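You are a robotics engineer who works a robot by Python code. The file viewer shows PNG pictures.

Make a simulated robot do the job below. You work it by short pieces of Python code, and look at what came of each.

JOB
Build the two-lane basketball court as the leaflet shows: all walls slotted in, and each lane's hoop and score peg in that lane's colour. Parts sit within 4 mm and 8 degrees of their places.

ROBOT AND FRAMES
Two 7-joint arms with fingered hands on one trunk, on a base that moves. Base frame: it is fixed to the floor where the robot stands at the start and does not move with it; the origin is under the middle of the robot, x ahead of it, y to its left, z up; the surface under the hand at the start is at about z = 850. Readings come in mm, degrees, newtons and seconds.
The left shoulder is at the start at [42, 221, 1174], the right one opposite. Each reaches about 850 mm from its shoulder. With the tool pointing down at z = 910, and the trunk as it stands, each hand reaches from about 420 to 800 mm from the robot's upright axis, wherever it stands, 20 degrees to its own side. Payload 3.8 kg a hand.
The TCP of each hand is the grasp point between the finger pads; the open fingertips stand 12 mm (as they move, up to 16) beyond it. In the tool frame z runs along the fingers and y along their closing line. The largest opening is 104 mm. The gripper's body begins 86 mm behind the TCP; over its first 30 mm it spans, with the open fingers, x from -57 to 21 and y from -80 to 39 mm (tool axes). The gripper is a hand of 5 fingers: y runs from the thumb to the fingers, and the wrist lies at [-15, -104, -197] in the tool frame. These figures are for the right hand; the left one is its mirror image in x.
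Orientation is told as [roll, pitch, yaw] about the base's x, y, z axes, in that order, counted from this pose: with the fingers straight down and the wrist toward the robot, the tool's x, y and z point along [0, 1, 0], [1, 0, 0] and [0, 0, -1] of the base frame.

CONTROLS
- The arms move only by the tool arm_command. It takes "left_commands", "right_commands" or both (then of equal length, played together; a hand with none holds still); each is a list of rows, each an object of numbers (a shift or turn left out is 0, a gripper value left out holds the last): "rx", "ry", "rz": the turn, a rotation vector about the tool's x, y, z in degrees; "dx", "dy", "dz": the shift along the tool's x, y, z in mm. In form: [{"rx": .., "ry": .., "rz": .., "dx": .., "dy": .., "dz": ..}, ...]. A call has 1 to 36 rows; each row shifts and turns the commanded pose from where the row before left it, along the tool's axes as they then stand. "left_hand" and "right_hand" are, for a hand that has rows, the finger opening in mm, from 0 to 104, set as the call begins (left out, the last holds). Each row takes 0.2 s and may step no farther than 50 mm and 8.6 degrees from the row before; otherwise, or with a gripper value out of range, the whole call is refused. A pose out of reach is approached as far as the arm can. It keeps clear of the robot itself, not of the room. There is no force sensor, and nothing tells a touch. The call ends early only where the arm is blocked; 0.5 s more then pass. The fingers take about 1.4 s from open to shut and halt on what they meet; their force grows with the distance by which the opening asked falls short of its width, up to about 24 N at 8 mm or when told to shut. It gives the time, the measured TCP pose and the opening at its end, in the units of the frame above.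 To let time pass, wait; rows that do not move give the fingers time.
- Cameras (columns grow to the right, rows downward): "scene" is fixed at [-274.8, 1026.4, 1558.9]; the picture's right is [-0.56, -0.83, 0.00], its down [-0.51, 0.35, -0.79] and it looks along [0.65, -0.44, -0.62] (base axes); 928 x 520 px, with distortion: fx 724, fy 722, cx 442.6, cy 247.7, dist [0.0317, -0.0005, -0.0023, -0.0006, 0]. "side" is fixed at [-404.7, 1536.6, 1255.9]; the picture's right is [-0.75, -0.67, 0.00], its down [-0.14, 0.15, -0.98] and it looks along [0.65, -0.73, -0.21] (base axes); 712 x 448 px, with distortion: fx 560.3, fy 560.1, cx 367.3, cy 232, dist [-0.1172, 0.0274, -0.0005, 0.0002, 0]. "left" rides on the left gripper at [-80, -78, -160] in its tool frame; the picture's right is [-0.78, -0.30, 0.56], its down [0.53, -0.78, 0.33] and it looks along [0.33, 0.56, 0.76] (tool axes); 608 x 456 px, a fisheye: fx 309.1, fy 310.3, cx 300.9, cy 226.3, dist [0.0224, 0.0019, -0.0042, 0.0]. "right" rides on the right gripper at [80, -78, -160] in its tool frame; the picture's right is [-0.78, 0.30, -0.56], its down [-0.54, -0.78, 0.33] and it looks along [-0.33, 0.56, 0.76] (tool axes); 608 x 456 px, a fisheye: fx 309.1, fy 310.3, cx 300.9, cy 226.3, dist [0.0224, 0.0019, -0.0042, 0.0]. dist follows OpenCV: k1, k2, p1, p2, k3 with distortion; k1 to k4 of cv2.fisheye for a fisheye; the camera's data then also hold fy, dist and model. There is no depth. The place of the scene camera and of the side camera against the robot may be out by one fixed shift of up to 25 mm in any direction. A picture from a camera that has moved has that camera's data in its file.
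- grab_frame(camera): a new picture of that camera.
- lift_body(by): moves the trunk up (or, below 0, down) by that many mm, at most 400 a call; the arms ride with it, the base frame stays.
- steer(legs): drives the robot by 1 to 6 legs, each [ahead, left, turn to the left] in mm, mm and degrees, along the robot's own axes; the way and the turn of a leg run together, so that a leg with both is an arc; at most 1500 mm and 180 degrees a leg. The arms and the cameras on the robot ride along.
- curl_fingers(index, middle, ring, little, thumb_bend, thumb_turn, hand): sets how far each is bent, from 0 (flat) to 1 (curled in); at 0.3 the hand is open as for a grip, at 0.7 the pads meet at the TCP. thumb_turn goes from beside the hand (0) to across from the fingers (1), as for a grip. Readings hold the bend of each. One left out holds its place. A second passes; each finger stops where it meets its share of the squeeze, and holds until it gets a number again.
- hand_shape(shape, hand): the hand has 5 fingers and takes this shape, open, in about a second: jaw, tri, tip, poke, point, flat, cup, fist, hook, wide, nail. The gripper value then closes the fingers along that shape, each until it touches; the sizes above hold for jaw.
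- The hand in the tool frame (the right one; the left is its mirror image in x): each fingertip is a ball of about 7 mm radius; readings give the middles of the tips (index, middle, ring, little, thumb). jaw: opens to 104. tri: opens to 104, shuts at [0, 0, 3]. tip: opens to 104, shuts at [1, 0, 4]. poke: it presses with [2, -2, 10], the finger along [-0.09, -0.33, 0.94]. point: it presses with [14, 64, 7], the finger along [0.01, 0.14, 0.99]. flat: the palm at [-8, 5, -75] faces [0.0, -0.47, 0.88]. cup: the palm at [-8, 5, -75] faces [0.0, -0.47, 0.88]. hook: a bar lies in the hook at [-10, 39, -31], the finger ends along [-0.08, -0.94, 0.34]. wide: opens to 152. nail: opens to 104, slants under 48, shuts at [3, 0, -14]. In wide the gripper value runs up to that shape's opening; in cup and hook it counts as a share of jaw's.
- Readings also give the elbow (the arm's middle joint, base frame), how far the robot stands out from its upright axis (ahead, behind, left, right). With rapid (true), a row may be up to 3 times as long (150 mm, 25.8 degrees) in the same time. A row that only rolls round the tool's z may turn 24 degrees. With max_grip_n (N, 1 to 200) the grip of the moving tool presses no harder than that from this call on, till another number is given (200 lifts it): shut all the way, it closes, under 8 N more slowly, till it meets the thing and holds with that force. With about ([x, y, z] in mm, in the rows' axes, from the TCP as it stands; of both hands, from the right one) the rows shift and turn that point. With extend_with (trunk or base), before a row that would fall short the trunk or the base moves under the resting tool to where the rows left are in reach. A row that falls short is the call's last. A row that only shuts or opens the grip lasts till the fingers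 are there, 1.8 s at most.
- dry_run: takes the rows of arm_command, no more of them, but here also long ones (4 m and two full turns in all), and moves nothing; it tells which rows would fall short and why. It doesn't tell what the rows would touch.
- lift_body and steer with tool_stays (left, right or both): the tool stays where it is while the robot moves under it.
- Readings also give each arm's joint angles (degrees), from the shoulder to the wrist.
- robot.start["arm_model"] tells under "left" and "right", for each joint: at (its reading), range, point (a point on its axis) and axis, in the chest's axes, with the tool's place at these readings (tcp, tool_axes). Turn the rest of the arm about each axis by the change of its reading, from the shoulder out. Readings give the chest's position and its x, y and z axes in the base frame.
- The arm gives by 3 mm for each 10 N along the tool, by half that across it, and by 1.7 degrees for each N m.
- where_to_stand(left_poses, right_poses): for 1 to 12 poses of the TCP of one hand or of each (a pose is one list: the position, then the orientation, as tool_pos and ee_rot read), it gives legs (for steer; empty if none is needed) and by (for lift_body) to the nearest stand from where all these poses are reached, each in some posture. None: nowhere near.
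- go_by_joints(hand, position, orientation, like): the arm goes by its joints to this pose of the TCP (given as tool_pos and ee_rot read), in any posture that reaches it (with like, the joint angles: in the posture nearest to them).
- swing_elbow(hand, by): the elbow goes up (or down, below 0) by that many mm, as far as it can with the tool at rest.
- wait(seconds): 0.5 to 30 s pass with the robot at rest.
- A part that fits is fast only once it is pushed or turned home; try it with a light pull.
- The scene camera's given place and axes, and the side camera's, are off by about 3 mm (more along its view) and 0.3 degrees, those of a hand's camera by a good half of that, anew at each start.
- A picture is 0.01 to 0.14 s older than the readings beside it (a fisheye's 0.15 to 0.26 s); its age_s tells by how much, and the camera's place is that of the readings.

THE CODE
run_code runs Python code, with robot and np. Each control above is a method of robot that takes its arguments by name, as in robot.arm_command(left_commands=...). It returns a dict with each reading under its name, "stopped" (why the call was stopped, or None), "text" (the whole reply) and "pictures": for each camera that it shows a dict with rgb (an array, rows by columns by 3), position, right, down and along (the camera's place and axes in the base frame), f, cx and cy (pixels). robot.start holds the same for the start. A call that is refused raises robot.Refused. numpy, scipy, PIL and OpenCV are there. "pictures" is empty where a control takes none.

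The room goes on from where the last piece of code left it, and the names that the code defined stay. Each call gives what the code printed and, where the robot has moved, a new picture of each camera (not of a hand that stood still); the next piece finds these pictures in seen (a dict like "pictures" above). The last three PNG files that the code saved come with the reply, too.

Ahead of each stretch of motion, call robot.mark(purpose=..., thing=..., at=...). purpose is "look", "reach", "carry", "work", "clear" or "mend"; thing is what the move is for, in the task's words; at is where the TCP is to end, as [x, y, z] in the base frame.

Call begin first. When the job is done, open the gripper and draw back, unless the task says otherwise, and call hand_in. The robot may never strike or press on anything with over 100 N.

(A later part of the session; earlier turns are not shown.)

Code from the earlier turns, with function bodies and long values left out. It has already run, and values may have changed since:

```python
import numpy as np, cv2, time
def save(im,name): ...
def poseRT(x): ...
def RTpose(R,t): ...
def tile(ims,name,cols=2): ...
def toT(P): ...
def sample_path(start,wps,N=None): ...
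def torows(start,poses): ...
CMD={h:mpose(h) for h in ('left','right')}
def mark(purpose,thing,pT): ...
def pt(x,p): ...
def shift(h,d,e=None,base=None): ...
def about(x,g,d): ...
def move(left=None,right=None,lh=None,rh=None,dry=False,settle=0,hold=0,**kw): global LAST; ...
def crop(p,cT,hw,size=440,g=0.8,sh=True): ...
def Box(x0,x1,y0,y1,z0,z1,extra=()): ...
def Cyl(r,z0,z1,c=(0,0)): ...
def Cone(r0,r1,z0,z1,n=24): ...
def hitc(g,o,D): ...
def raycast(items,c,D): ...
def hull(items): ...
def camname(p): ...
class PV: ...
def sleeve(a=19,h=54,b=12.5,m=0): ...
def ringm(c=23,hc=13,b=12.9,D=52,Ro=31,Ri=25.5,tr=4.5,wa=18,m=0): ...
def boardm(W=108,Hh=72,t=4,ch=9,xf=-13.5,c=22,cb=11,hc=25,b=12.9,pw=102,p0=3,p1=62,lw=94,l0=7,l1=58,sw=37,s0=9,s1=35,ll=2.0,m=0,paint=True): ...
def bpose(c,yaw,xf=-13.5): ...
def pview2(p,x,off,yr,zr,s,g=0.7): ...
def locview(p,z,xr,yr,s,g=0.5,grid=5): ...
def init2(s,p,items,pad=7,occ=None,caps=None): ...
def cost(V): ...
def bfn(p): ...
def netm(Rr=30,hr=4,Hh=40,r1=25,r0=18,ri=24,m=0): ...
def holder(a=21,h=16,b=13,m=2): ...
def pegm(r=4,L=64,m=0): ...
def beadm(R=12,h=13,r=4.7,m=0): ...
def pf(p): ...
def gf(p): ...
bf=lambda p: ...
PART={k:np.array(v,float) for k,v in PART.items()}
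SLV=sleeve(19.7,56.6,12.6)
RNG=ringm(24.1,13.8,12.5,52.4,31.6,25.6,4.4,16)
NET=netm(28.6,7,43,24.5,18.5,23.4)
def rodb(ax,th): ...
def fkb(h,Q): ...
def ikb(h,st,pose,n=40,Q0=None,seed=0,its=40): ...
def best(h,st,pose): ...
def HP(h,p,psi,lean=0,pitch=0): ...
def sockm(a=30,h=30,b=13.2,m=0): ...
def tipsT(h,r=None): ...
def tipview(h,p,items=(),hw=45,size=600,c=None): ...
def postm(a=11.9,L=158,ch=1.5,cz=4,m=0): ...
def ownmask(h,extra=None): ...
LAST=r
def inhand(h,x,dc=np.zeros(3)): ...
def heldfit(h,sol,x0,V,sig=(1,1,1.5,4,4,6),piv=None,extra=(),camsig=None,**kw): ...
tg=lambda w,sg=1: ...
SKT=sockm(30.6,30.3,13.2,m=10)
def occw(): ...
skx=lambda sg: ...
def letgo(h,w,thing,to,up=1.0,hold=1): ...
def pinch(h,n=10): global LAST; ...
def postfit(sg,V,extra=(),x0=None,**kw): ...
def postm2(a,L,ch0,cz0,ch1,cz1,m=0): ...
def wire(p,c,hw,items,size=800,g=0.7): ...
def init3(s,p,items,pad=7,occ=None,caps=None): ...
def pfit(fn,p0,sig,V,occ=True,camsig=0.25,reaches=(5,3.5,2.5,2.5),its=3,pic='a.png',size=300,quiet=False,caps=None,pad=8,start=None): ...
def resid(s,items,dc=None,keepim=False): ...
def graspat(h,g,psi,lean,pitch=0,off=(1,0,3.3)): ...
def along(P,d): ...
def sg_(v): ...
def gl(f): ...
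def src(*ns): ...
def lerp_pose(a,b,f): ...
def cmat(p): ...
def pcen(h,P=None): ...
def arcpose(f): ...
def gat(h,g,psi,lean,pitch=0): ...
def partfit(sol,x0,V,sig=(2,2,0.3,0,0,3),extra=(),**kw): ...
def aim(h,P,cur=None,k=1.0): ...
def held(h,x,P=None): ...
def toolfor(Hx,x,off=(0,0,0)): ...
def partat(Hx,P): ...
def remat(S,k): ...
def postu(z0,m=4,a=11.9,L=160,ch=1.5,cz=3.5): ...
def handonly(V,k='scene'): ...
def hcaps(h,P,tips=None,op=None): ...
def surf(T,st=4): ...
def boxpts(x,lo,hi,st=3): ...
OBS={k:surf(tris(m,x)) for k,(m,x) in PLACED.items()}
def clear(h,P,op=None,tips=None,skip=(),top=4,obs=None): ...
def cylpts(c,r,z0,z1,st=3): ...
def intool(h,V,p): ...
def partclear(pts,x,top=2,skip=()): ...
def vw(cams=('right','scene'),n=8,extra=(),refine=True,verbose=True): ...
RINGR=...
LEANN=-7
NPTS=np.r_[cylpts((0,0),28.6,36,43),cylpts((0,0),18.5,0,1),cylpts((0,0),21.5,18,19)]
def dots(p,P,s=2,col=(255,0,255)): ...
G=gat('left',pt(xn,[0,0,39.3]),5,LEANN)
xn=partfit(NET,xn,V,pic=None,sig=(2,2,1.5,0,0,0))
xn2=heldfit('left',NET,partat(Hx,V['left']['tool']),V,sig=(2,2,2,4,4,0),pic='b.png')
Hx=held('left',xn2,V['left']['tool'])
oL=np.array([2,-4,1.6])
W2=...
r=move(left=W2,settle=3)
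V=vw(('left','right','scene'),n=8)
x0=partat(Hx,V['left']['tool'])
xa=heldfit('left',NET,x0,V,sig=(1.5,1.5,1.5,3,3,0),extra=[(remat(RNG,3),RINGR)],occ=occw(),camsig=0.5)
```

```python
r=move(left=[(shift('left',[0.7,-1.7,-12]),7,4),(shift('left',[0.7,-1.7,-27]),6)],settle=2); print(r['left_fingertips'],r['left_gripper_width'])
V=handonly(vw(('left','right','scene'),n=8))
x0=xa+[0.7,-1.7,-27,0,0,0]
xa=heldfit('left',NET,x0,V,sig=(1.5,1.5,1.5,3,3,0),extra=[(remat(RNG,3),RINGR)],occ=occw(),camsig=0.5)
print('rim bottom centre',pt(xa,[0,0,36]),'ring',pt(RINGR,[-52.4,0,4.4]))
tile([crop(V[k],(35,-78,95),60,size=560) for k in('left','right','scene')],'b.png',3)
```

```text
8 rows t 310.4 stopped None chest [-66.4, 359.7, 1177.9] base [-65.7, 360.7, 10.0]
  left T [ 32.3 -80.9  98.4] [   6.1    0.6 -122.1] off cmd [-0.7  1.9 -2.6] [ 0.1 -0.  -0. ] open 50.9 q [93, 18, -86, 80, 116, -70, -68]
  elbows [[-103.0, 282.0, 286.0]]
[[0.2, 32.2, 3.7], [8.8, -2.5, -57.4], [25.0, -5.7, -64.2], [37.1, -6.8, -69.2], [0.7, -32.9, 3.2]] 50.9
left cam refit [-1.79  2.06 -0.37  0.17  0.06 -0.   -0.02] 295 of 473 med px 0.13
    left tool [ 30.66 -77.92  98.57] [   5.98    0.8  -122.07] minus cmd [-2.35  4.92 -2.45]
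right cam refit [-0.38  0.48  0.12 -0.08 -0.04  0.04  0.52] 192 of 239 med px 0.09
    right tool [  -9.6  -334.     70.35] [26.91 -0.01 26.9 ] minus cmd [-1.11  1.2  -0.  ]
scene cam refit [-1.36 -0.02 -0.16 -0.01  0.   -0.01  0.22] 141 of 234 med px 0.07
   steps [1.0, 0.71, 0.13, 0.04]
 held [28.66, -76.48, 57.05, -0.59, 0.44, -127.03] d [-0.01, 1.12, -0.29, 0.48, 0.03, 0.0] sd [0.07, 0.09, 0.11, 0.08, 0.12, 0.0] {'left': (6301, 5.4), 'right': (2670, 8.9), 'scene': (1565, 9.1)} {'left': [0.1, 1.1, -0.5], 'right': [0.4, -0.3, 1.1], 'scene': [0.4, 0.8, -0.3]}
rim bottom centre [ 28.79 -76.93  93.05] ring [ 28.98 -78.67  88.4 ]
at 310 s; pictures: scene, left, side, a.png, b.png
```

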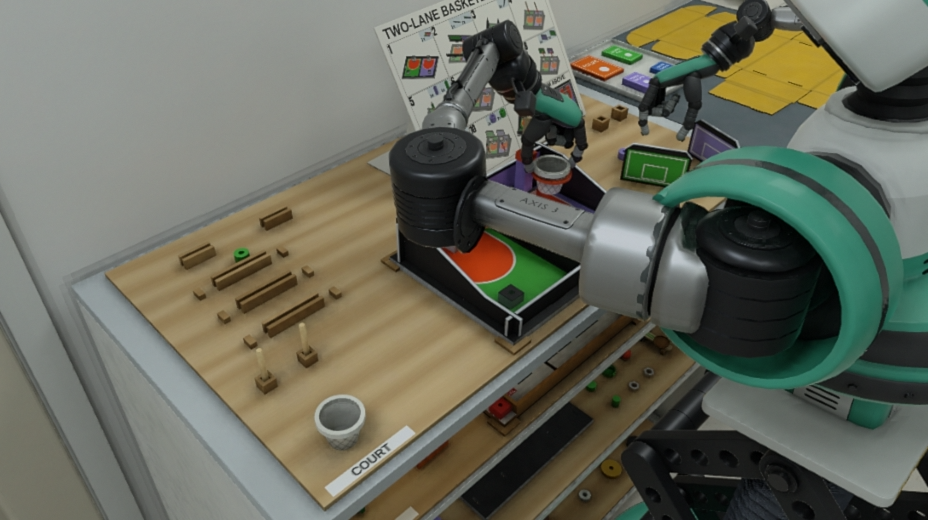

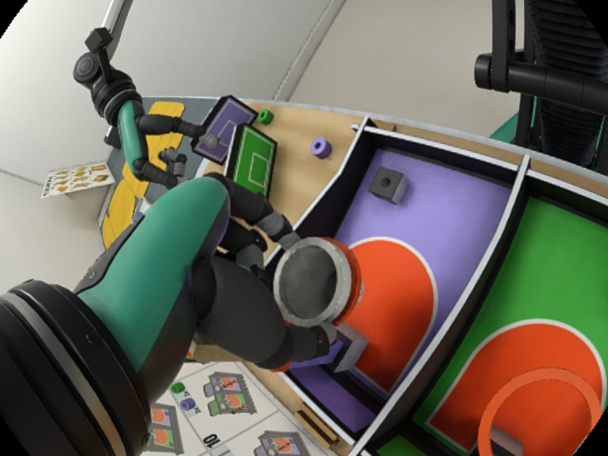

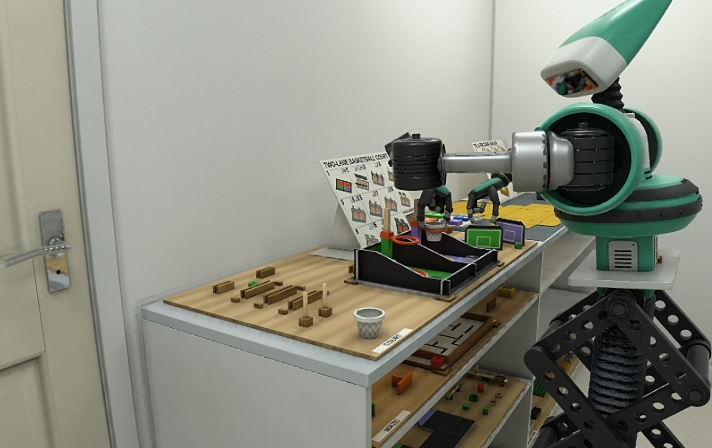

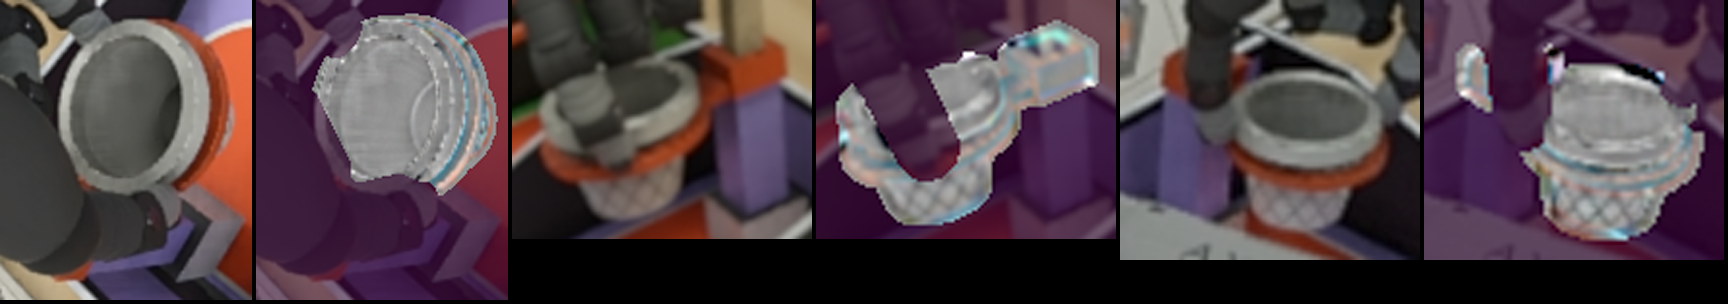

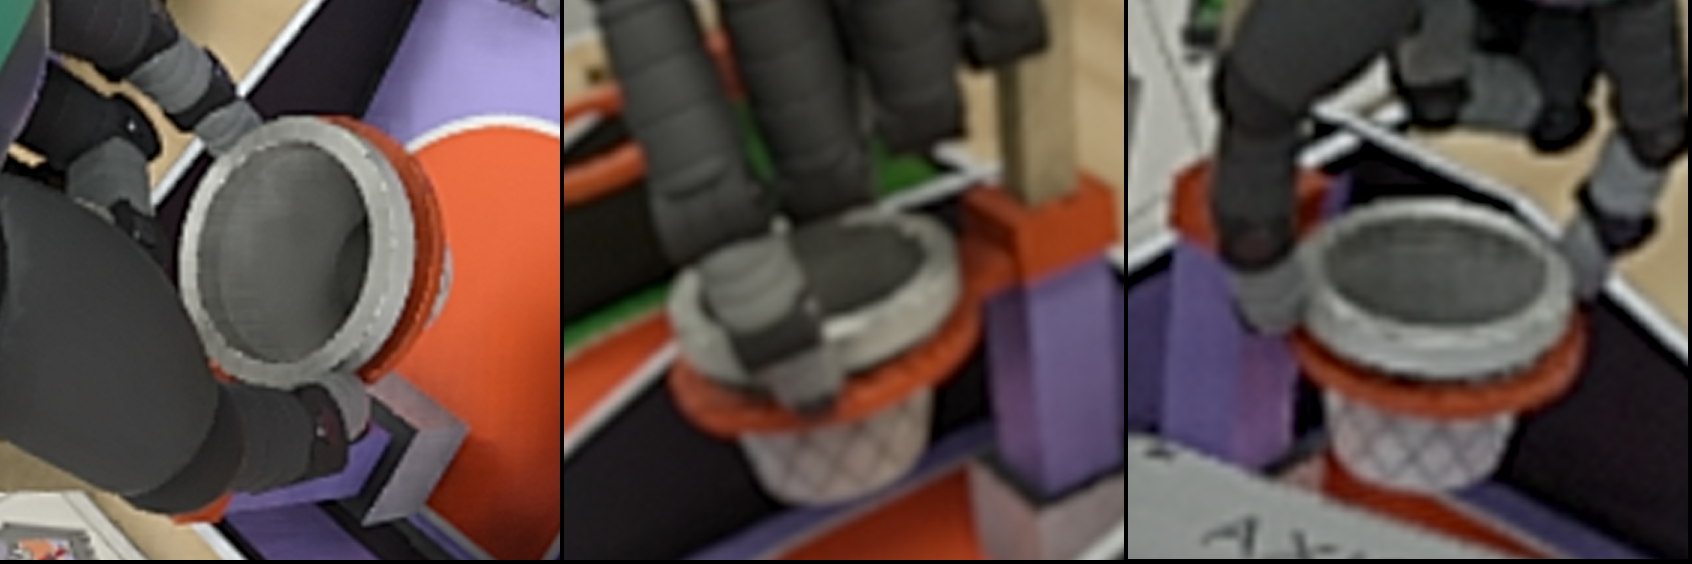

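```python
xn=np.array(PART['N2'],float); G=gat('left',pt(xn,[0,0,39.5])+[1.5,-3,1.5],-100,LEANN); b_=best('left',(-427,1),G); print(b_[0],np.round(b_[1]))
Wp=[(shift('left',[-8,-2,70]),22,25),(HP('left',(-25,120,185),-115,LEANN),42,60),(HP('left',(-72,385,125),-102,LEANN),42,40),(shift('left',[0,0,38],base=G),25)]
print([clear('left',P_,op=74,top=1)[0] for P_ in sample_path(CMD['left'],Wp)])
r=move(left=Wp+[(G,20)],dry=True)
```

```text
37.0214501701041 [  88.   96.  -95.  101.  127.  -78. -106.]
[(12.2, 'ringR', 'th2'), (23.8, 'postR', 'th2'), (26.3, 'postR', 'th2'), (53.4, 'postR', 'th2'), (58.6, 'postL', 'th2'), (47.8, 'postL', 'th2'), (60.0, 'postL', 'th2'), (84.9, 'ringL', 'idx2'), (85.8, 'ringL', 'idx2'), (93.9, 'ringL', 'idx2'), (111.8, 'ringL', 'idx2'), (120.8, 'sw1', 'idx2'), (111.5, 'N2', 'th2'), (90.6, 'N2', 'th2'), (77.2, 'N2', 'th2'), (56.9, 'N2', 'th2'), (36.6, 'N2', 'th2'), (28.8, 'N2', 'th2')]
20 rows; every row is in reach
left fingertips at the last pose, as now bent (base frame): [[209.0, 799.0, 898.0], [210.0, 835.0, 959.0], [225.0, 838.0, 968.0], [236.0, 839.0, 975.0], [209.0, 865.0, 899.0]]
at 310 s; pictures: scene, side
```

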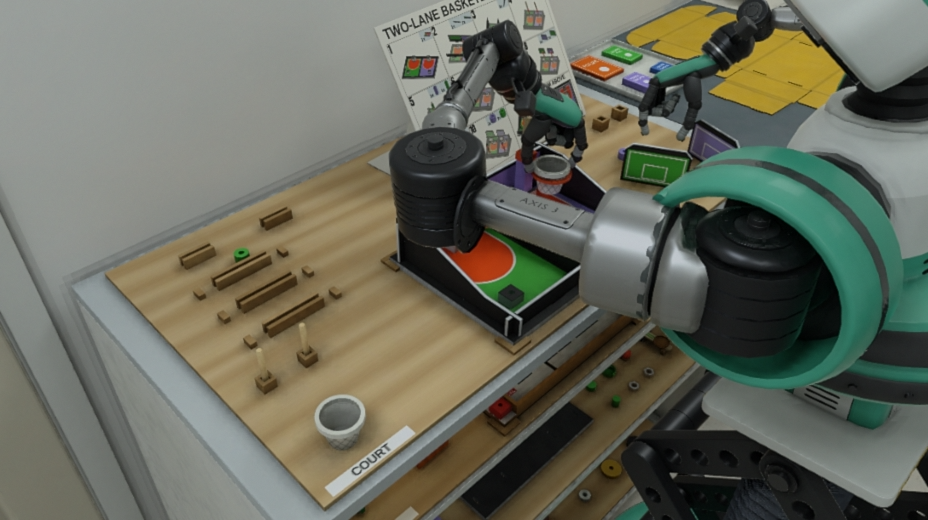

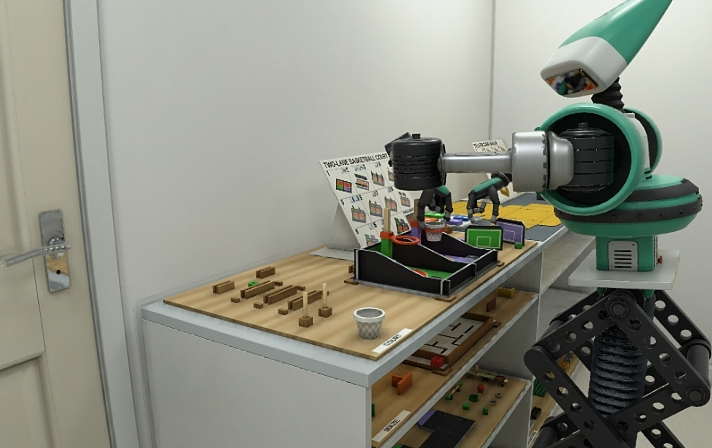

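```python
letgo('left',74,'far net',toT(shift('left',[-8,-2,70]))[0],up=0.3,hold=1)
mark('reach','near net',toT(G)[0])
Wp=[(shift('left',[-8,-2,70]),22,25),(HP('left',(-25,120,185),-115,LEANN),42,60),(HP('left',(-72,385,125),-102,LEANN),42,40),(shift('left',[0,0,38],base=G),25)]
r=move(left=Wp,settle=2); print(r['left_fingertips'])
V=vw(('left','right','scene'),n=8)
xn=partfit(NET,PART['N2'],{'left':V['left']},sig=(2,2,1.5,0,0,0))
NETR=partfit(NET,[30.8,-78.4,52.4,0,-3,0],{k:V[k] for k in('right','scene')},sig=(1.5,1.5,2,3,3,0),extra=[(remat(RNG,3),RINGR)],occ=occw(),pic='b.png'); print(pt(NETR,[0,0,36]))
```

```text
2 rows t 312.1 stopped None chest [-66.4, 359.7, 1177.9] base [-65.7, 360.7, 10.0]
  left T [ 32.3 -80.8  98.5] [   6.1    0.6 -122.1] off cmd [-0.7  2.  -2.8] [ 0.1 -0.  -0. ] open 74.7 q [93, 18, -86, 80, 116, -70, -68]
  elbows [[-103.0, 282.0, 286.0]]
  tips [[0.2, 44.4, 3.4], [8.8, -4.1, -46.8], [25.3, -8.4, -56.1], [37.0, -7.5, -62.6], [0.3, -45.4, 3.3]]
20 rows t 316.3 stopped None chest [-68.4, 359.7, 1179.2] base [-65.7, 360.6, 10.0]
  left T [-76.5 418.   71. ] [   7.    -0.2 -100.1] off cmd [ 1.   2.  -1.4] [ 0.  -0.2 -0.1] open 74.7 q [81, 97, -82, 100, 129, -82, -104]
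  elbows [[-396.0, 512.0, 313.0]]
[[0.2, 44.4, 3.4], [8.8, -4.1, -46.8], [24.2, -6.6, -55.5], [36.8, -8.0, -61.5], [0.3, -45.4, 3.3]]
left cam refit [-1.73  1.35 -2.55  0.11 -0.02 -0.28  0.48] 124 of 142 med px 0.09
    left tool [-78.39 419.19  68.09] [   7.23   -0.06 -100.33] minus cmd [-0.98  3.17 -4.32]
right cam refit [-0.49  0.43 -0.16 -0.05 -0.06  0.04  0.52] 203 of 244 med px 0.1
    right tool [  -9.65 -333.64   70.32] [26.92 -0.05 26.88] minus cmd [-1.17  1.56 -0.03]
scene cam refit [-1.28 -0.06 -0.17 -0.01  0.01 -0.02  0.22] 203 of 234 med px 0.07
   steps [1.56, 0.98, 0.24, 0.03]
 part [-80.39, 418.29, -11.46, 0.0, 0.0, 0.0] sd [0.06, 0.06, 0.13, 0.0, 0.0, 0.0] {'left': (5406, 4.8)} {}
   steps [1.57, 0.64, 0.12, 0.04]
 part [32.07, -77.77, 53.34, 0.13, -4.4, 0.0] sd [0.15, 0.19, 0.13, 0.1, 0.12, 0.0] {'right': (3686, 7.9), 'scene': (2014, 10.5)} {'right': [1.7, 0.1, 1.1], 'scene': [1.4, 0.4, 0.6]}
[ 29.32 -77.85  89.23]
at 316 s; pictures: scene, left, side, a.png, b.png
```

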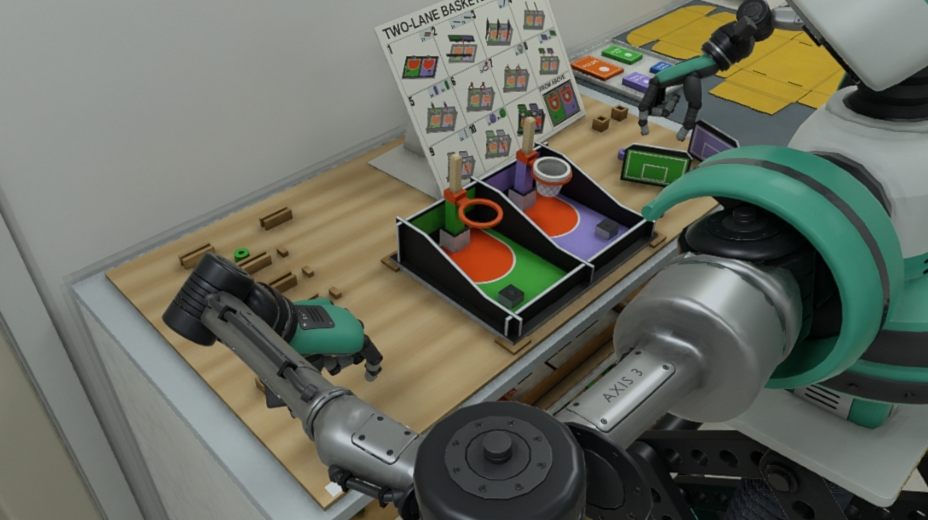

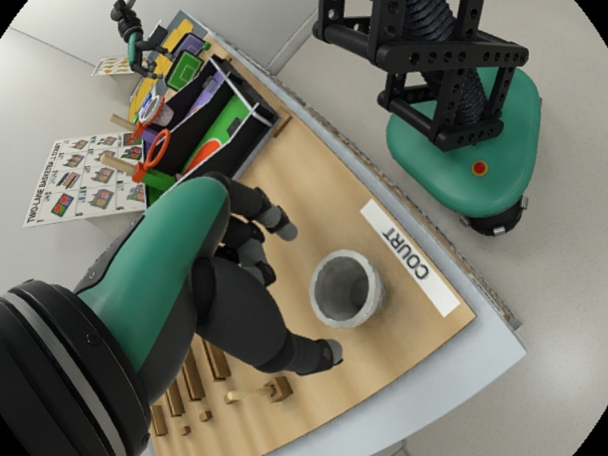

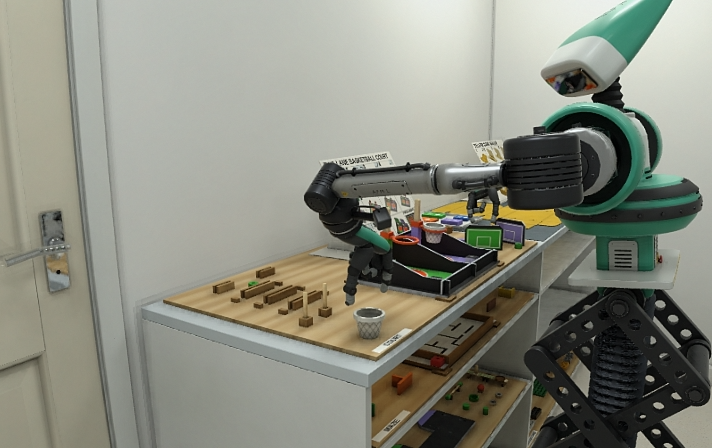

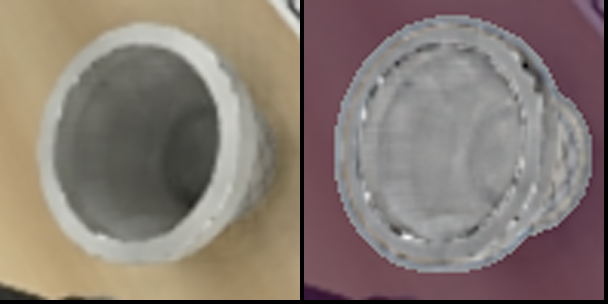

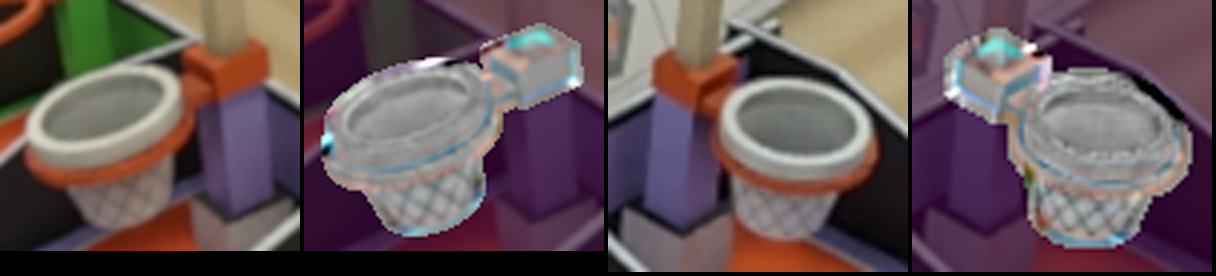

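```python
def hoopfit(sg,V,net=True,board=False,pic='b.png',**kw):
    """post tilt (about the socket's middle), ring droop and height, net offset"""
    g=np.array([80.9,sg*78.1,15.])
    def fn_(p):
        d=np.r_[p[0],p[1],0,p[2],p[3],0]; A=lambda x:about(x,g,d)
        xr_=about([80.9,sg*78.1,86.4+p[4],0,0,p[6]],np.array([80.9,sg*78.1,93.]),np.array([0,0,0,0,p[5],0.]))
        it=[(postu(100 if not board else 130),A([80.9,sg*78.1,0,0,0,0])),(remat(SLV,5),A([80.9,sg*78.1,29.9,0,0,0])),(remat(SKT,7),skx(sg)+np.array([-.5,0,0,0,0,0])),(RNG,A(xr_))]
        if net: R_,_=poseRT(xr_); it.append((remat(NET,9),A(RTpose(R_,pt(xr_,[-52.4+p[7],p[8],4.4-36+p[9]])))))
        return it
    n_=1. if net else 0
    p=pfit(fn_,[0,0,0,0,0.3,-3,0,0,0,0],[.3,.3,1.5,1.5,1,2,2,n_,n_,n_],V,occ=occw(),camsig=0.3,quiet=True,pic=pic,**kw)
    it=fn_(p); print(' post roll,pitch',np.round(p[2:4],2),'top',np.round(pt(it[0][1],[0,0,160]),1),'ring',np.round(it[3][1],1),'ring centre',np.round(pt(it[3][1],[-52.4,0,4.4]),1),'net off',np.round(p[7:],1),{k:np.round(v,1).tolist() for k,v in pfit.DC.items() if np.abs(v).max()>0.35})
    return it
itR=hoopfit(-1,{k:V[k] for k in('right','scene')})
itL=hoopfit(1,{k:V[k] for k in('right','scene','left')},net=False,pic='a.png')
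```

```text
steps [2.53, 0.46, 0.39, 0.2, 0.34, 0.08]
 post roll,pitch [ 0.25 -0.88] top [ 78.8 -79.  160. ] ring [ 80.3 -78.7  86.6   0.2  -4.4   1. ] ring centre [ 27.7 -79.6  87. ] net off [0.6 1.4 1.4] {'right': [0.6, -0.3, 0.4]}
   steps [0.97, 0.76, 0.58, 0.15]
 post roll,pitch [0.1  0.14] top [ 80.9  77.7 160. ] ring [81.1 77.9 86.3  0.1 -2.8 -0. ] ring centre [28.5 77.9 88.2] net off [0. 0. 0.] {'right': [0.4, -0.1, 0.3], 'left': [0.5, 0.1, 0.5]}
at 316 s; pictures: b.png, a.png
```

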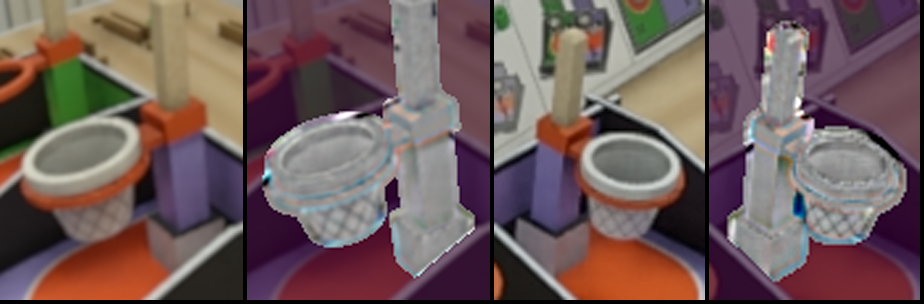

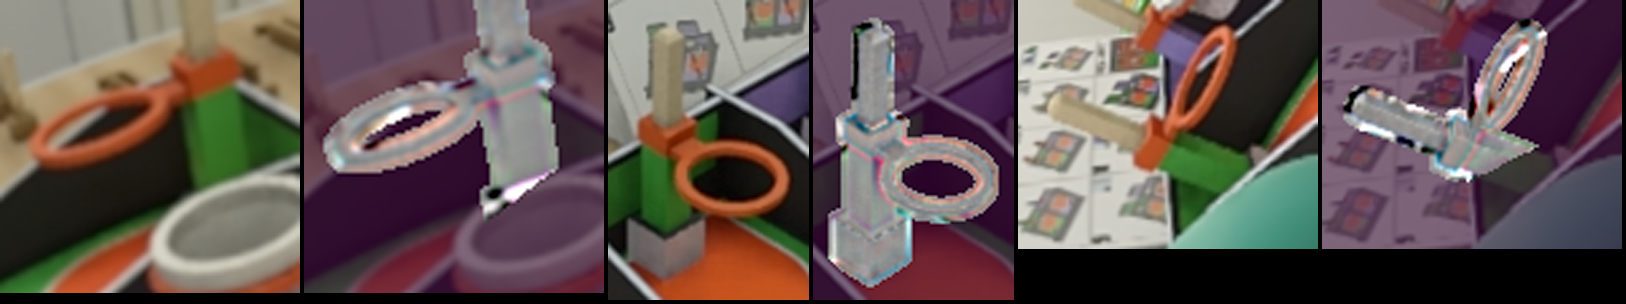

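```python
G=along(gat('left',pt(xn,[0,0,39.8]),-100,LEANN),[-0.5,0,0])
r=move(left=[(aim('left',G,V['left']['tool']),14)],settle=2)
V=vw(('left',),n=6,refine=False)
xn=partfit(NET,PART['N2'],V,pic=None,sig=(2,2,1.5,0,0,0))
print('rim centre in tool',intool('left',V,pt(xn,[0,0,39.5])),LAST['left_fingertips'])
```

```text
6 rows t 317.6 stopped None chest [-68.4, 359.8, 1179.2] base [-65.7, 360.7, 10.0]
  left T [-78.2 418.1  34.2] [   7.    -0.2 -100.1] off cmd [ 1.9  2.9 -1.8] [ 0.2 -0.3 -0.4] open 74.7 q [78, 96, -85, 100, 128, -78, -108]
  elbows [[-391.0, 513.0, 308.0]]
    left tool [-78.94 418.75  33.44] [   7.22   -0.14 -100.08] minus cmd [ 1.08  3.52 -2.57]
   steps [1.74, 0.83, 0.02, 0.01]
 part [-78.45, 419.18, -9.04, 0.0, 0.0, 0.0] sd [0.08, 0.09, 0.15, 0.0, 0.0, 0.0] {'left': (6254, 4.4)} {}
rim centre in tool [ 0.03 -0.52  3.01] [[0.2, 44.4, 3.4], [8.8, -4.1, -46.8], [24.2, -6.6, -55.5], [36.8, -8.0, -61.5], [0.3, -45.4, 3.3]]
at 318 s; pictures: scene, left, side
```

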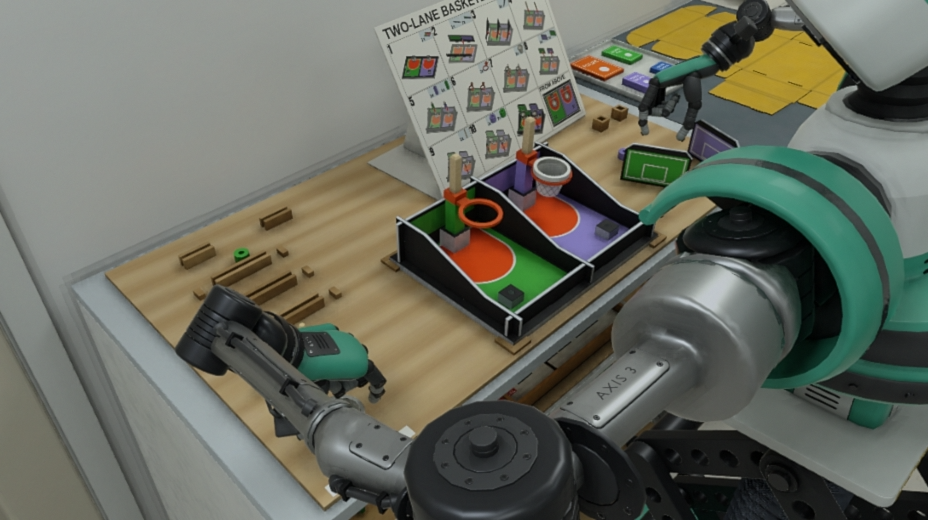

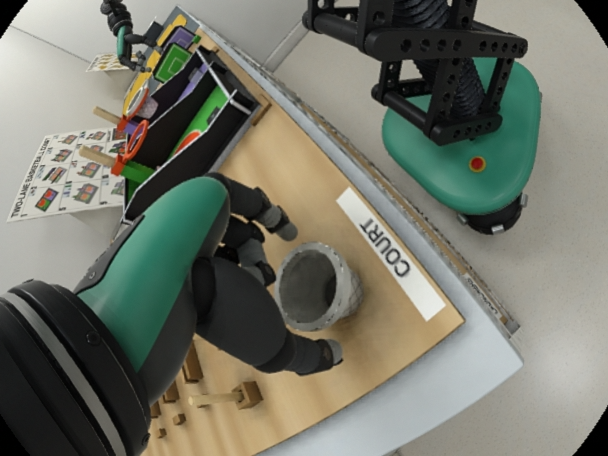

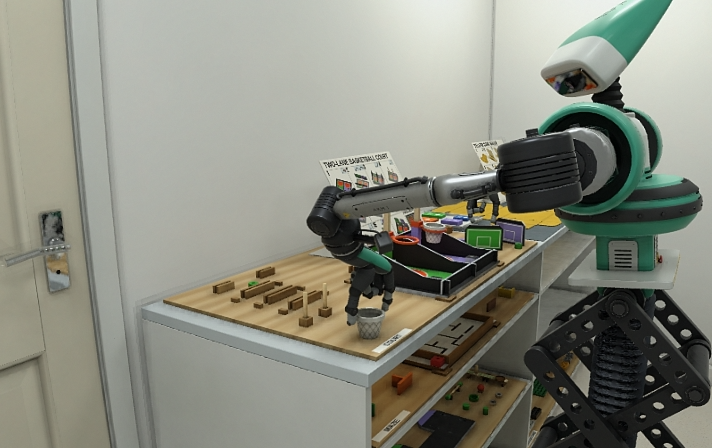

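```python
Hx=held('left',xn,V['left']['tool']); oL=np.array([2,-4.3,2.2])
OBS['netR']=pt(NETR,NPTS); OBS.pop('N1'); OBS.pop('N2')
W2=[(shift('left',[0,0,4]),3,0),(shift('left',[0,0,30]),12,15),(toolfor(Hx,[-45,290,105,0,0,-8]),28,50),(toolfor(Hx,[18,110,128,0,0,-20],oL),28,25),(toolfor(Hx,[28.5,78.0,104,0,0,-22],oL),14,6),(toolfor(Hx,[28.5,78.0,84,0,0,-22],oL),8)]
print([(clear('left',P_,op=57,top=1)[0],partclear(NPTS,partat(Hx,P_),top=1)[0]) for P_ in sample_path(CMD['left'],W2)][8:])
d_=robot.dry_run(left_commands=torows(CMD['left'],sample_path(CMD['left'],W2))); print(d_['text'][:200])
assert 'every row is in reach' in d_['text']
r=pinch('left',5); assert 48<r['left_gripper_width']<56
mark('carry','near net',(28.5,78,100))
r=move(left=W2,settle=3); print(r['left_fingertips'],r['left_gripper_width'])
V=vw(('left','right','scene'),n=8)
x0=partat(Hx,V['left']['tool']); print(x0); RINGL=itL[3][1]
xa=heldfit('left',NET,x0,V,sig=(1.5,1.5,1.5,3,3,0),extra=[(remat(RNG,3),RINGL)],occ=occw(),camsig=0.5)
print('rim bottom centre',pt(xa,[0,0,36]),'ring',pt(RINGL,[-52.4,0,4.4]))
```

```text
[((113.6, 'G1', 'th2'), (112.3, 'G1')), ((121.7, 'sw1', 'idx2'), (113.5, 'sw1')), ((111.0, 'sw1', 'idx2'), (95.0, 'sw1')), ((100.0, 'ringL', 'idx2'), (79.1, 'sw1')), ((82.5, 'ringL', 'idx2'), (68.7, 'sw1')), ((70.2, 'ringL', 'idx2'), (52.0, 'ringL')), ((60.7, 'postL', 'lit1'), (37.6, 'ringL')), ((56.7, 'postL', 'lit1'), (36.8, 'postL')), ((44.5, 'postL', 'th2'), (24.7, 'postL')), ((33.0, 'postL', 'th2'), (19.5, 'postL')), ((23.7, 'postL', 'th2'), (16.4, 'postL')), ((22.3, 'postL', 'th2'), (10.7, 'ringL')), ((21.2, 'postL', 'lit2'), (8.3, 'ringL')), ((18.8, 'postL', 'lit2'), (8.3, 'ringL'))]
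every row is in reach
left fingertips at the last pose, as now bent (base frame): [[355.0, 472.0, 992.0], [376.0, 516.0, 1044.0], [390.0, 513.0, 1055.0], [401.0, 509.0, 1062.0], [389.0, 554.0, 993.0]]
 pinch t 319.3 open 51.8 [[-0.2, 32.9, 3.5], [9.0, -4.0, -52.0], [25.6, -7.6, -59.8], [36.4, -8.7, -66.0], [0.3, -33.5, 2.4]] None
25 rows t 324.5 stopped None chest [-68.3, 359.7, 1179.3] base [-65.7, 360.7, 10.0]
  left T [ 30.3  75.8 127.9] [   7.3    0.  -122.1] off cmd [ 0.4  2.4 -0.8] [ 0.1  0.1 -0. ] open 51.5 q [92, 44, -82, 94, 121, -79, -77]
  elbows [[-157.0, 396.0, 294.0]]
[[-0.2, 32.9, 3.5], [9.1, -3.1, -57.4], [25.2, -4.9, -63.7], [37.3, -6.3, -68.3], [0.3, -33.5, 2.4]] 51.5
left cam refit [-0.26  2.89  2.02  0.13  0.13  0.02  0.05] 238 of 290 med px 0.11
    left tool [ 28.9   78.97 126.68] [   7.15    0.28 -122.1 ] minus cmd [-0.99  5.49 -2.  ]
right cam refit [-0.55  0.34  0.08 -0.07 -0.05  0.03  0.49] 192 of 244 med px 0.09
    right tool [  -9.67 -333.69   70.43] [26.91 -0.03 26.89] minus cmd [-1.18  1.51  0.07]
scene cam refit [-0.97 -0.43 -0.25 -0.    0.01 -0.02  0.21] 127 of 234 med px 0.06
[ 29.63  79.47  84.21   0.42  -0.01 -22.01]
   steps [2.42, 1.0, 0.47, 0.23]
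 held [28.1, 78.11, 84.74, -0.34, -0.8, -22.01] d [-1.84, -0.67, 0.61, -1.0, -0.45, 0.0] sd [0.06, 0.11, 0.15, 0.08, 0.13, 0.0] {'left': (7840, 5.6), 'right': (2041, 10.0), 'scene': (854, 5.9)} {'left': [-0.4, -0.1, 0.7], 'right': [0.6, 0.2, 0.5], 'scene': [-0.0, -0.4, 0.3]}
rim bottom centre [ 27.72  78.5  120.74] ring [28.53 77.9  88.19]
at 325 s; pictures: scene, left, side, a.png
```

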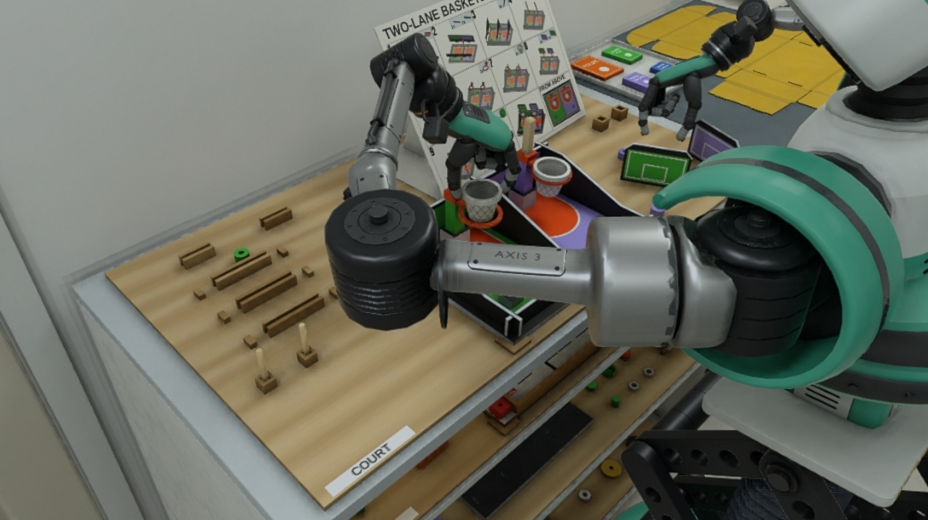

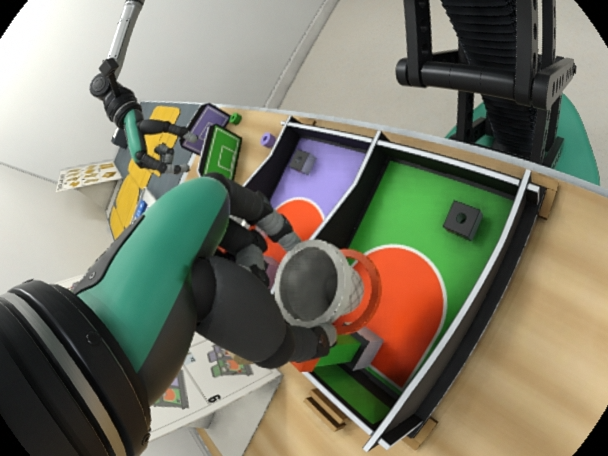

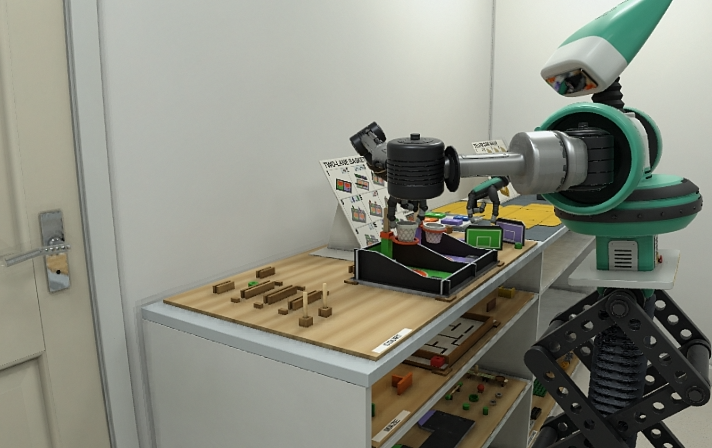

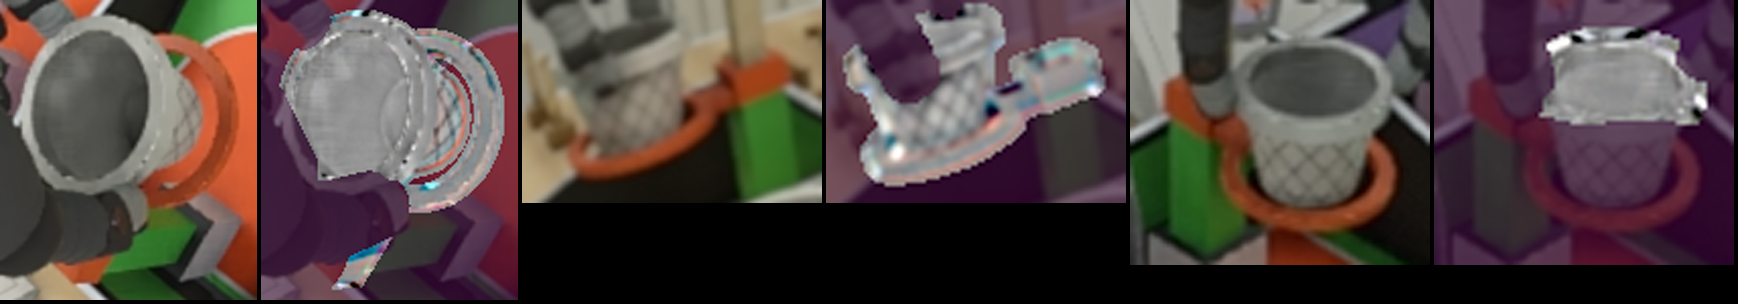

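```python
r=move(left=[(shift('left',[0.6,-0.7,-12]),7,4),(shift('left',[0.6,-0.7,-27.8]),6)],settle=2); print(r['left_fingertips'],r['left_gripper_width'])
V=handonly(vw(('left','right','scene'),n=8))
xa=heldfit('left',NET,xa+[0.6,-0.7,-27.8,0,0,0],V,sig=(1.5,1.5,1.5,3,3,0),extra=[(remat(RNG,3),RINGL)],occ=occw(),camsig=0.5)
print('rim bottom centre',pt(xa,[0,0,36]),'ring',pt(RINGL,[-52.4,0,4.4]))
OBS['netL']=pt([30.8,78.1,52.4,0,-3,0],NPTS)
OB3={k:v for k,v in OBS.items() if k not in('GB','PB')}
BPTS=np.r_[boxpts([0]*6,(-16,-54.4,0),(-11,54.4,72.8)),boxpts([0]*6,(-11,-11.5,0),(11.5,11.5,30))]
for sg in(1,-1): OB3['brd%d'%sg]=pt([80.9,sg*78.1,100,0,0,0],BPTS)
for h,c,w_ in (('left',(-65.2,112.2),55),('left',(-65.2,-112.2),55),('left',(-65.2,112.2),23)):
  for lean in (0,12):
    for psi in (-110,-90,-70,-50,-30):
        P_=gat(h,(c[0],c[1],w_),psi,lean); b_=best(h,(-427,1),P_); P2=gat(h,(c[0],c[1],w_+55),psi,lean); b2=best(h,(-427,1),P2)
        print(h,c[1],w_,lean,psi,None if b_ is None else round(b_[0]),None if b2 is None else round(b2[0]),clear(h,P_,op=34,top=2,obs=OB3,skip=('sock',)))
```

```text
8 rows t 326.2 stopped None chest [-66.5, 360.5, 1180.5] base [-65.7, 360.7, 10.0]
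  left T [31.1 75.6 99.2] [   7.3    0.  -122.1] off cmd [ 0.6  2.8 -1.7] [ 0.1  0.1 -0. ] open 51.5 q [90, 43, -83, 93, 120, -76, -78]
  elbows [[-157.0, 398.0, 284.0]]
[[-0.2, 32.9, 3.5], [9.1, -3.1, -57.4], [25.2, -4.9, -63.7], [37.3, -6.3, -68.3], [0.3, -33.5, 2.4]] 51.5
left cam refit [-0.81  1.9  -0.23  0.19  0.06  0.11  0.06] 219 of 279 med px 0.11
    left tool [29.23 78.19 98.16] [   7.09    0.24 -122.09] minus cmd [-1.25  5.41 -2.73]
right cam refit [-0.54  0.37 -0.06 -0.05 -0.06  0.03  0.5 ] 194 of 244 med px 0.09
    right tool [  -9.64 -333.73   70.31] [26.92 -0.04 26.88] minus cmd [-1.16  1.47 -0.04]
scene cam refit [-1.01 -0.18 -0.1   0.    0.01 -0.03  0.22] 133 of 234 med px 0.07
   steps [1.59, 0.61, 0.06, 0.02]
 held [28.73, 77.44, 55.49, -0.27, -0.59, -22.01] d [0.14, -0.06, -1.46, 0.14, 0.17, 0.0] sd [0.07, 0.11, 0.13, 0.09, 0.12, 0.0] {'left': (6300, 5.4), 'right': (1670, 8.0), 'scene': (1771, 8.0)} {'left': [0.1, -0.4, -0.3], 'right': [0.9, 0.1, 0.8]}
rim bottom centre [28.45 77.74 91.49] ring [28.53 77.9  88.19]
left 112.2 55 0 -110 27 26 [(17.6, 'ringL', 'lit1'), (19.8, 'netL', 'lit1')]
left 112.2 55 0 -90 19 18 [(8.4, 'ringL', 'lit1'), (10.0, 'netL', 'lit1')]
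left 112.2 55 0 -70 11 10 [(9.9, 'ringL', 'lit1'), (11.6, 'netL', 'lit1')]
left 112.2 55 0 -50 4 3 [(18.3, 'ringL', 'ring1'), (20.9, 'netL', 'ring1')]
left 112.2 55 0 -30 None None [(22.3, 'fw', 'th2'), (24.4, 'ringL', 'mid1')]
left 112.2 55 12 -110 36 35 [(7.4, 'ringL', 'lit1'), (9.5, 'netL', 'lit1')]
left 112.2 55 12 -90 28 27 [(-2.5, 'ringL', 'lit1'), (0.0, 'netL', 'lit1')]
left 112.2 55 12 -70 20 19 [(3.1, 'ringL', 'lit1'), (6.2, 'netL', 'lit1')]
left 112.2 55 12 -50 11 10 [(15.4, 'ringL', 'ring1'), (18.6, 'netL', 'ring1')]
left 112.2 55 12 -30 3 2 [(22.3, 'fw', 'th2'), (23.1, 'ringL', 'idx1')]
left -112.2 55 0 -110 44 44 [(20.5, 'sw3', 'idx2'), (30.8, 'fw', 'idx2')]
left -112.2 55 0 -90 35 35 [(19.7, 'sw3', 'idx2'), (29.3, 'ringR', 'lit2')]
left -112.2 55 0 -70 28 28 [(17.6, 'ringR', 'lit1'), (19.7, 'sw3', 'idx2')]
left -112.2 55 0 -50 25 24 [(8.4, 'ringR', 'lit1'), (10.2, 'netR', 'lit1')]
left -112.2 55 0 -30 24 23 [(9.9, 'ringR', 'lit1'), (11.8, 'netR', 'lit1')]
left -112.2 55 12 -110 38 39 [(20.5, 'sw3', 'idx2'), (25.0, 'ringR', 'th1')]
left -112.2 55 12 -90 44 43 [(17.2, 'ringR', 'lit2'), (19.3, 'netR', 'lit2')]
left -112.2 55 12 -70 34 33 [(7.4, 'ringR', 'lit1'), (9.6, 'netR', 'lit1')]
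left -112.2 55 12 -50 26 25 [(-2.5, 'ringR', 'lit1'), (0.3, 'netR', 'lit1')]
left -112.2 55 12 -30 22 21 [(3.0, 'ringR', 'lit1'), (6.6, 'netR', 'lit1')]
left 112.2 23 0 -110 28 26 [(5.3, 'sw1', 'th2'), (14.1, 'ringL', 'lit1')]
left 112.2 23 0 -90 20 18 [(3.6, 'sw1', 'th2'), (6.8, 'ringL', 'lit1')]
left 112.2 23 0 -70 13 10 [(5.1, 'sw1', 'th2'), (10.3, 'ringL', 'lit1')]
left 112.2 23 0 -50 6 4 [(9.7, 'sw1', 'th2'), (13.0, 'fw', 'th2')]
left 112.2 23 0 -30 1 None [(7.0, 'fw', 'th2'), (16.8, 'sw1', 'th2')]
left 112.2 23 12 -110 38 36 [(-1.4, 'ringL', 'lit1'), (1.1, 'netL', 'lit1')]
left 112.2 23 12 -90 30 28 [(-6.3, 'ringL', 'lit1'), (-3.5, 'netL', 'lit1')]
left 112.2 23 12 -70 21 19 [(4.3, 'sw1', 'th2'), (6.1, 'ringL', 'lit1')]
left 112.2 23 12 -50 13 10 [(8.1, 'sw1', 'th2'), (14.1, 'fw', 'th2')]
left 112.2 23 12 -30 5 2 [(4.2, 'sw1', 'lit1'), (7.9, 'fw', 'th2')]
at 326 s; pictures: scene, left, side, a.png
```

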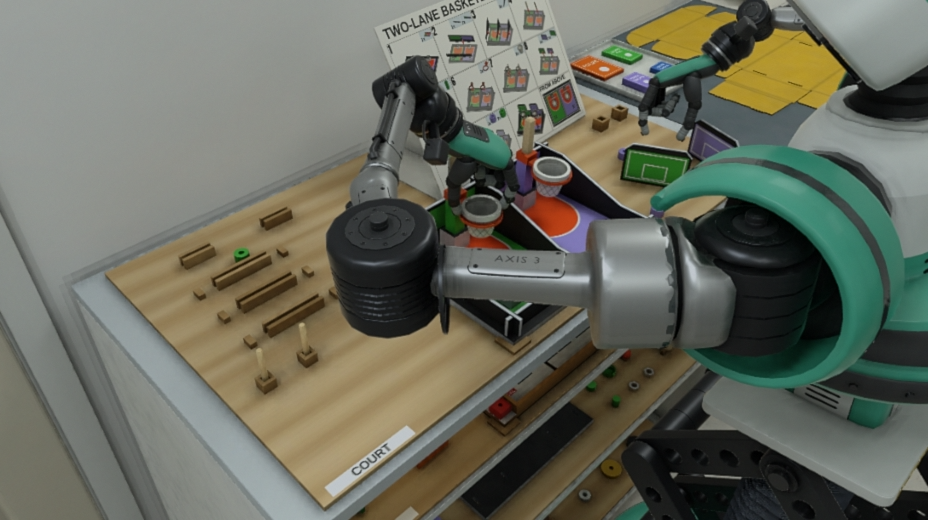

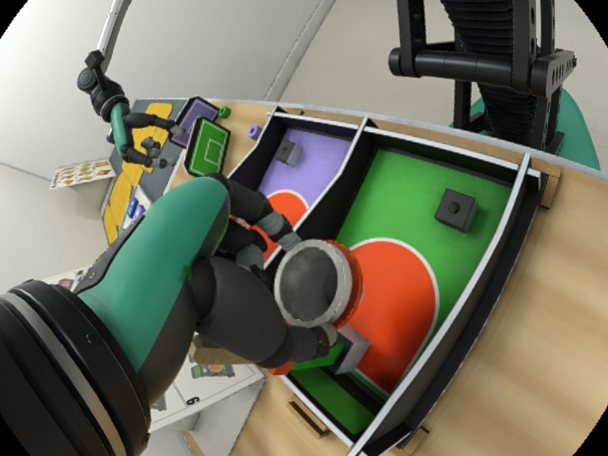

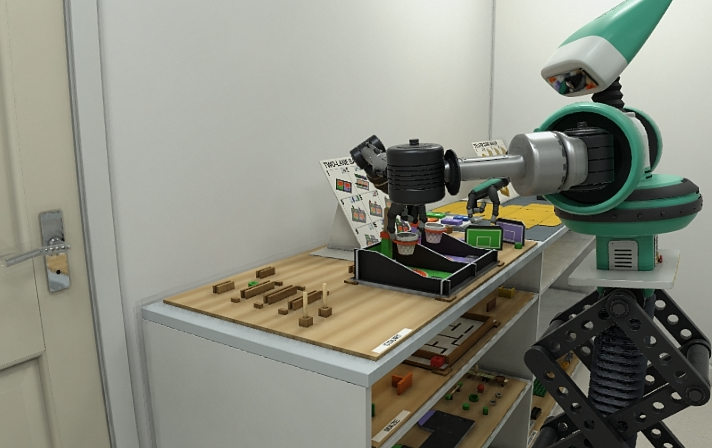

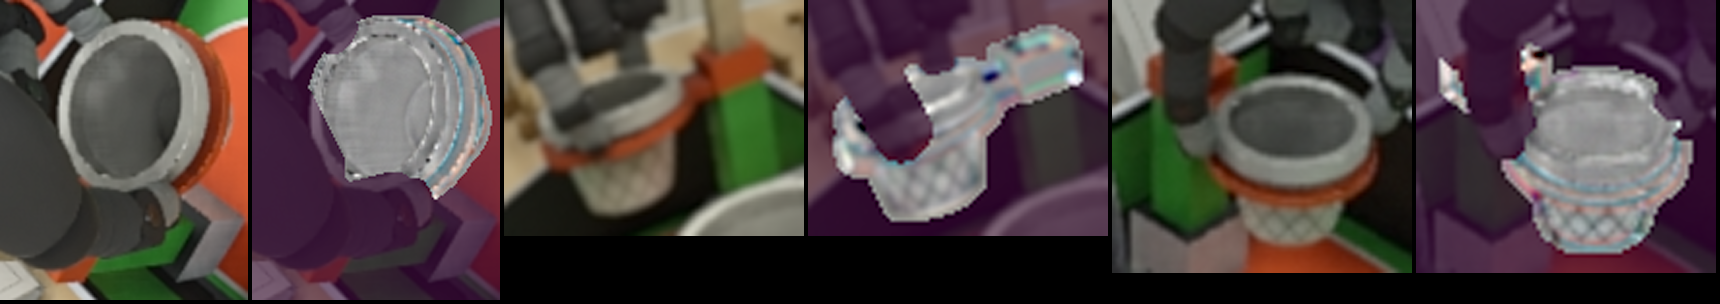

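```python
PKL=HP('left',(42,300,165),-97,4)
Wp=[(shift('left',[-10,0,72]),22,25),(HP('left',(20,190,190),-110,-2),40,40),(PKL,35)]
print([clear('left',P_,op=74,top=1)[0] for P_ in sample_path(CMD['left'],Wp)],best('left',(-427,1),PKL)[0])
letgo('left',74,'near net',toT(PKL)[0],up=0.3,hold=1)
Wp[0]=(shift('left',[-10,0,72]),22,25)
r=move(left=Wp,settle=2)
V=vw(('left','right','scene'),n=8)
itL=hoopfit(1,V,pic='a.png'); itR=hoopfit(-1,V)
```

```text
[(7.2, 'netL', 'th2'), (24.0, 'netL', 'th2'), (28.1, 'postL', 'th2'), (42.1, 'postL', 'th2'), (60.7, 'postL', 'lit1'), (70.7, 'postL', 'lit1'), (87.4, 'postL', 'idx2'), (102.9, 'netL', 'idx2'), (112.0, 'sw1', 'idx2'), (107.3, 'G1', 'th2'), (99.6, 'G1', 'th2')] 26.575941893724192
2 rows t 327.9 stopped None chest [-66.5, 360.5, 1180.5] base [-65.7, 360.7, 10.0]
  left T [31.1 75.7 99.4] [   7.3    0.  -122.1] off cmd [ 0.6  2.9 -1.8] [ 0.1  0.1 -0. ] open 74.7 q [90, 44, -83, 93, 120, -76, -78]
  elbows [[-157.0, 398.0, 284.0]]
  tips [[0.4, 42.6, 4.4], [9.5, -4.7, -47.2], [25.3, -7.1, -56.7], [35.7, -9.6, -62.0], [-0.1, -43.8, 3.1]]
13 rows t 330.7 stopped None chest [-68.0, 358.9, 1178.5] base [-65.7, 360.6, 10.0]
  left T [ 41.7 303.2 162.4] [ -3.8  -0.1 -97.4] off cmd [-0.3  3.2 -2.6] [ 0.2 -0.1 -0.4] open 74.7 q [97, 64, -82, 82, 126, -94, -75]
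  elbows [[-236.0, 474.0, 314.0]]
left cam refit [-3.25  3.08 -1.23 -0.02  0.06 -0.02  0.3 ] 215 of 260 med px 0.09
    left tool [ 39.69 306.1  162.4 ] [ -3.79  -0.02 -97.3 ] minus cmd [-2.31  6.1  -2.6 ]
right cam refit [-0.34  0.73  0.17 -0.08 -0.05  0.03  0.49] 190 of 244 med px 0.08
    right tool [  -9.59 -333.58   70.62] [26.89 -0.03 26.88] minus cmd [-1.11  1.62  0.27]
scene cam refit [-1.25 -0.07 -0.19 -0.01  0.01 -0.02  0.22] 190 of 234 med px 0.06
   steps [2.48, 0.6, 0.77, 0.43, 0.12]
 post roll,pitch [-0.19 -0.99] top [ 78.5  78.3 160. ] ring [80.1 78.  86.7 -0.2 -4.2 -0.3] ring centre [27.6 78.3 87.2] net off [-0.4 -0.4  1.3] {'right': [0.3, 0.2, 0.8]}
   steps [2.83, 0.55, 0.5, 0.15, 0.24]
 post roll,pitch [ 0.26 -0.94] top [ 78.6 -79.2 160. ] ring [ 80.2 -78.8  86.7   0.2  -4.5   0.4] ring centre [ 27.6 -79.2  87. ] net off [0.7 1.  1.4] {'left': [0.4, -0.0, 0.0], 'right': [0.6, -0.1, 0.2]}
at 331 s; pictures: scene, left, side, a.png, b.png
```

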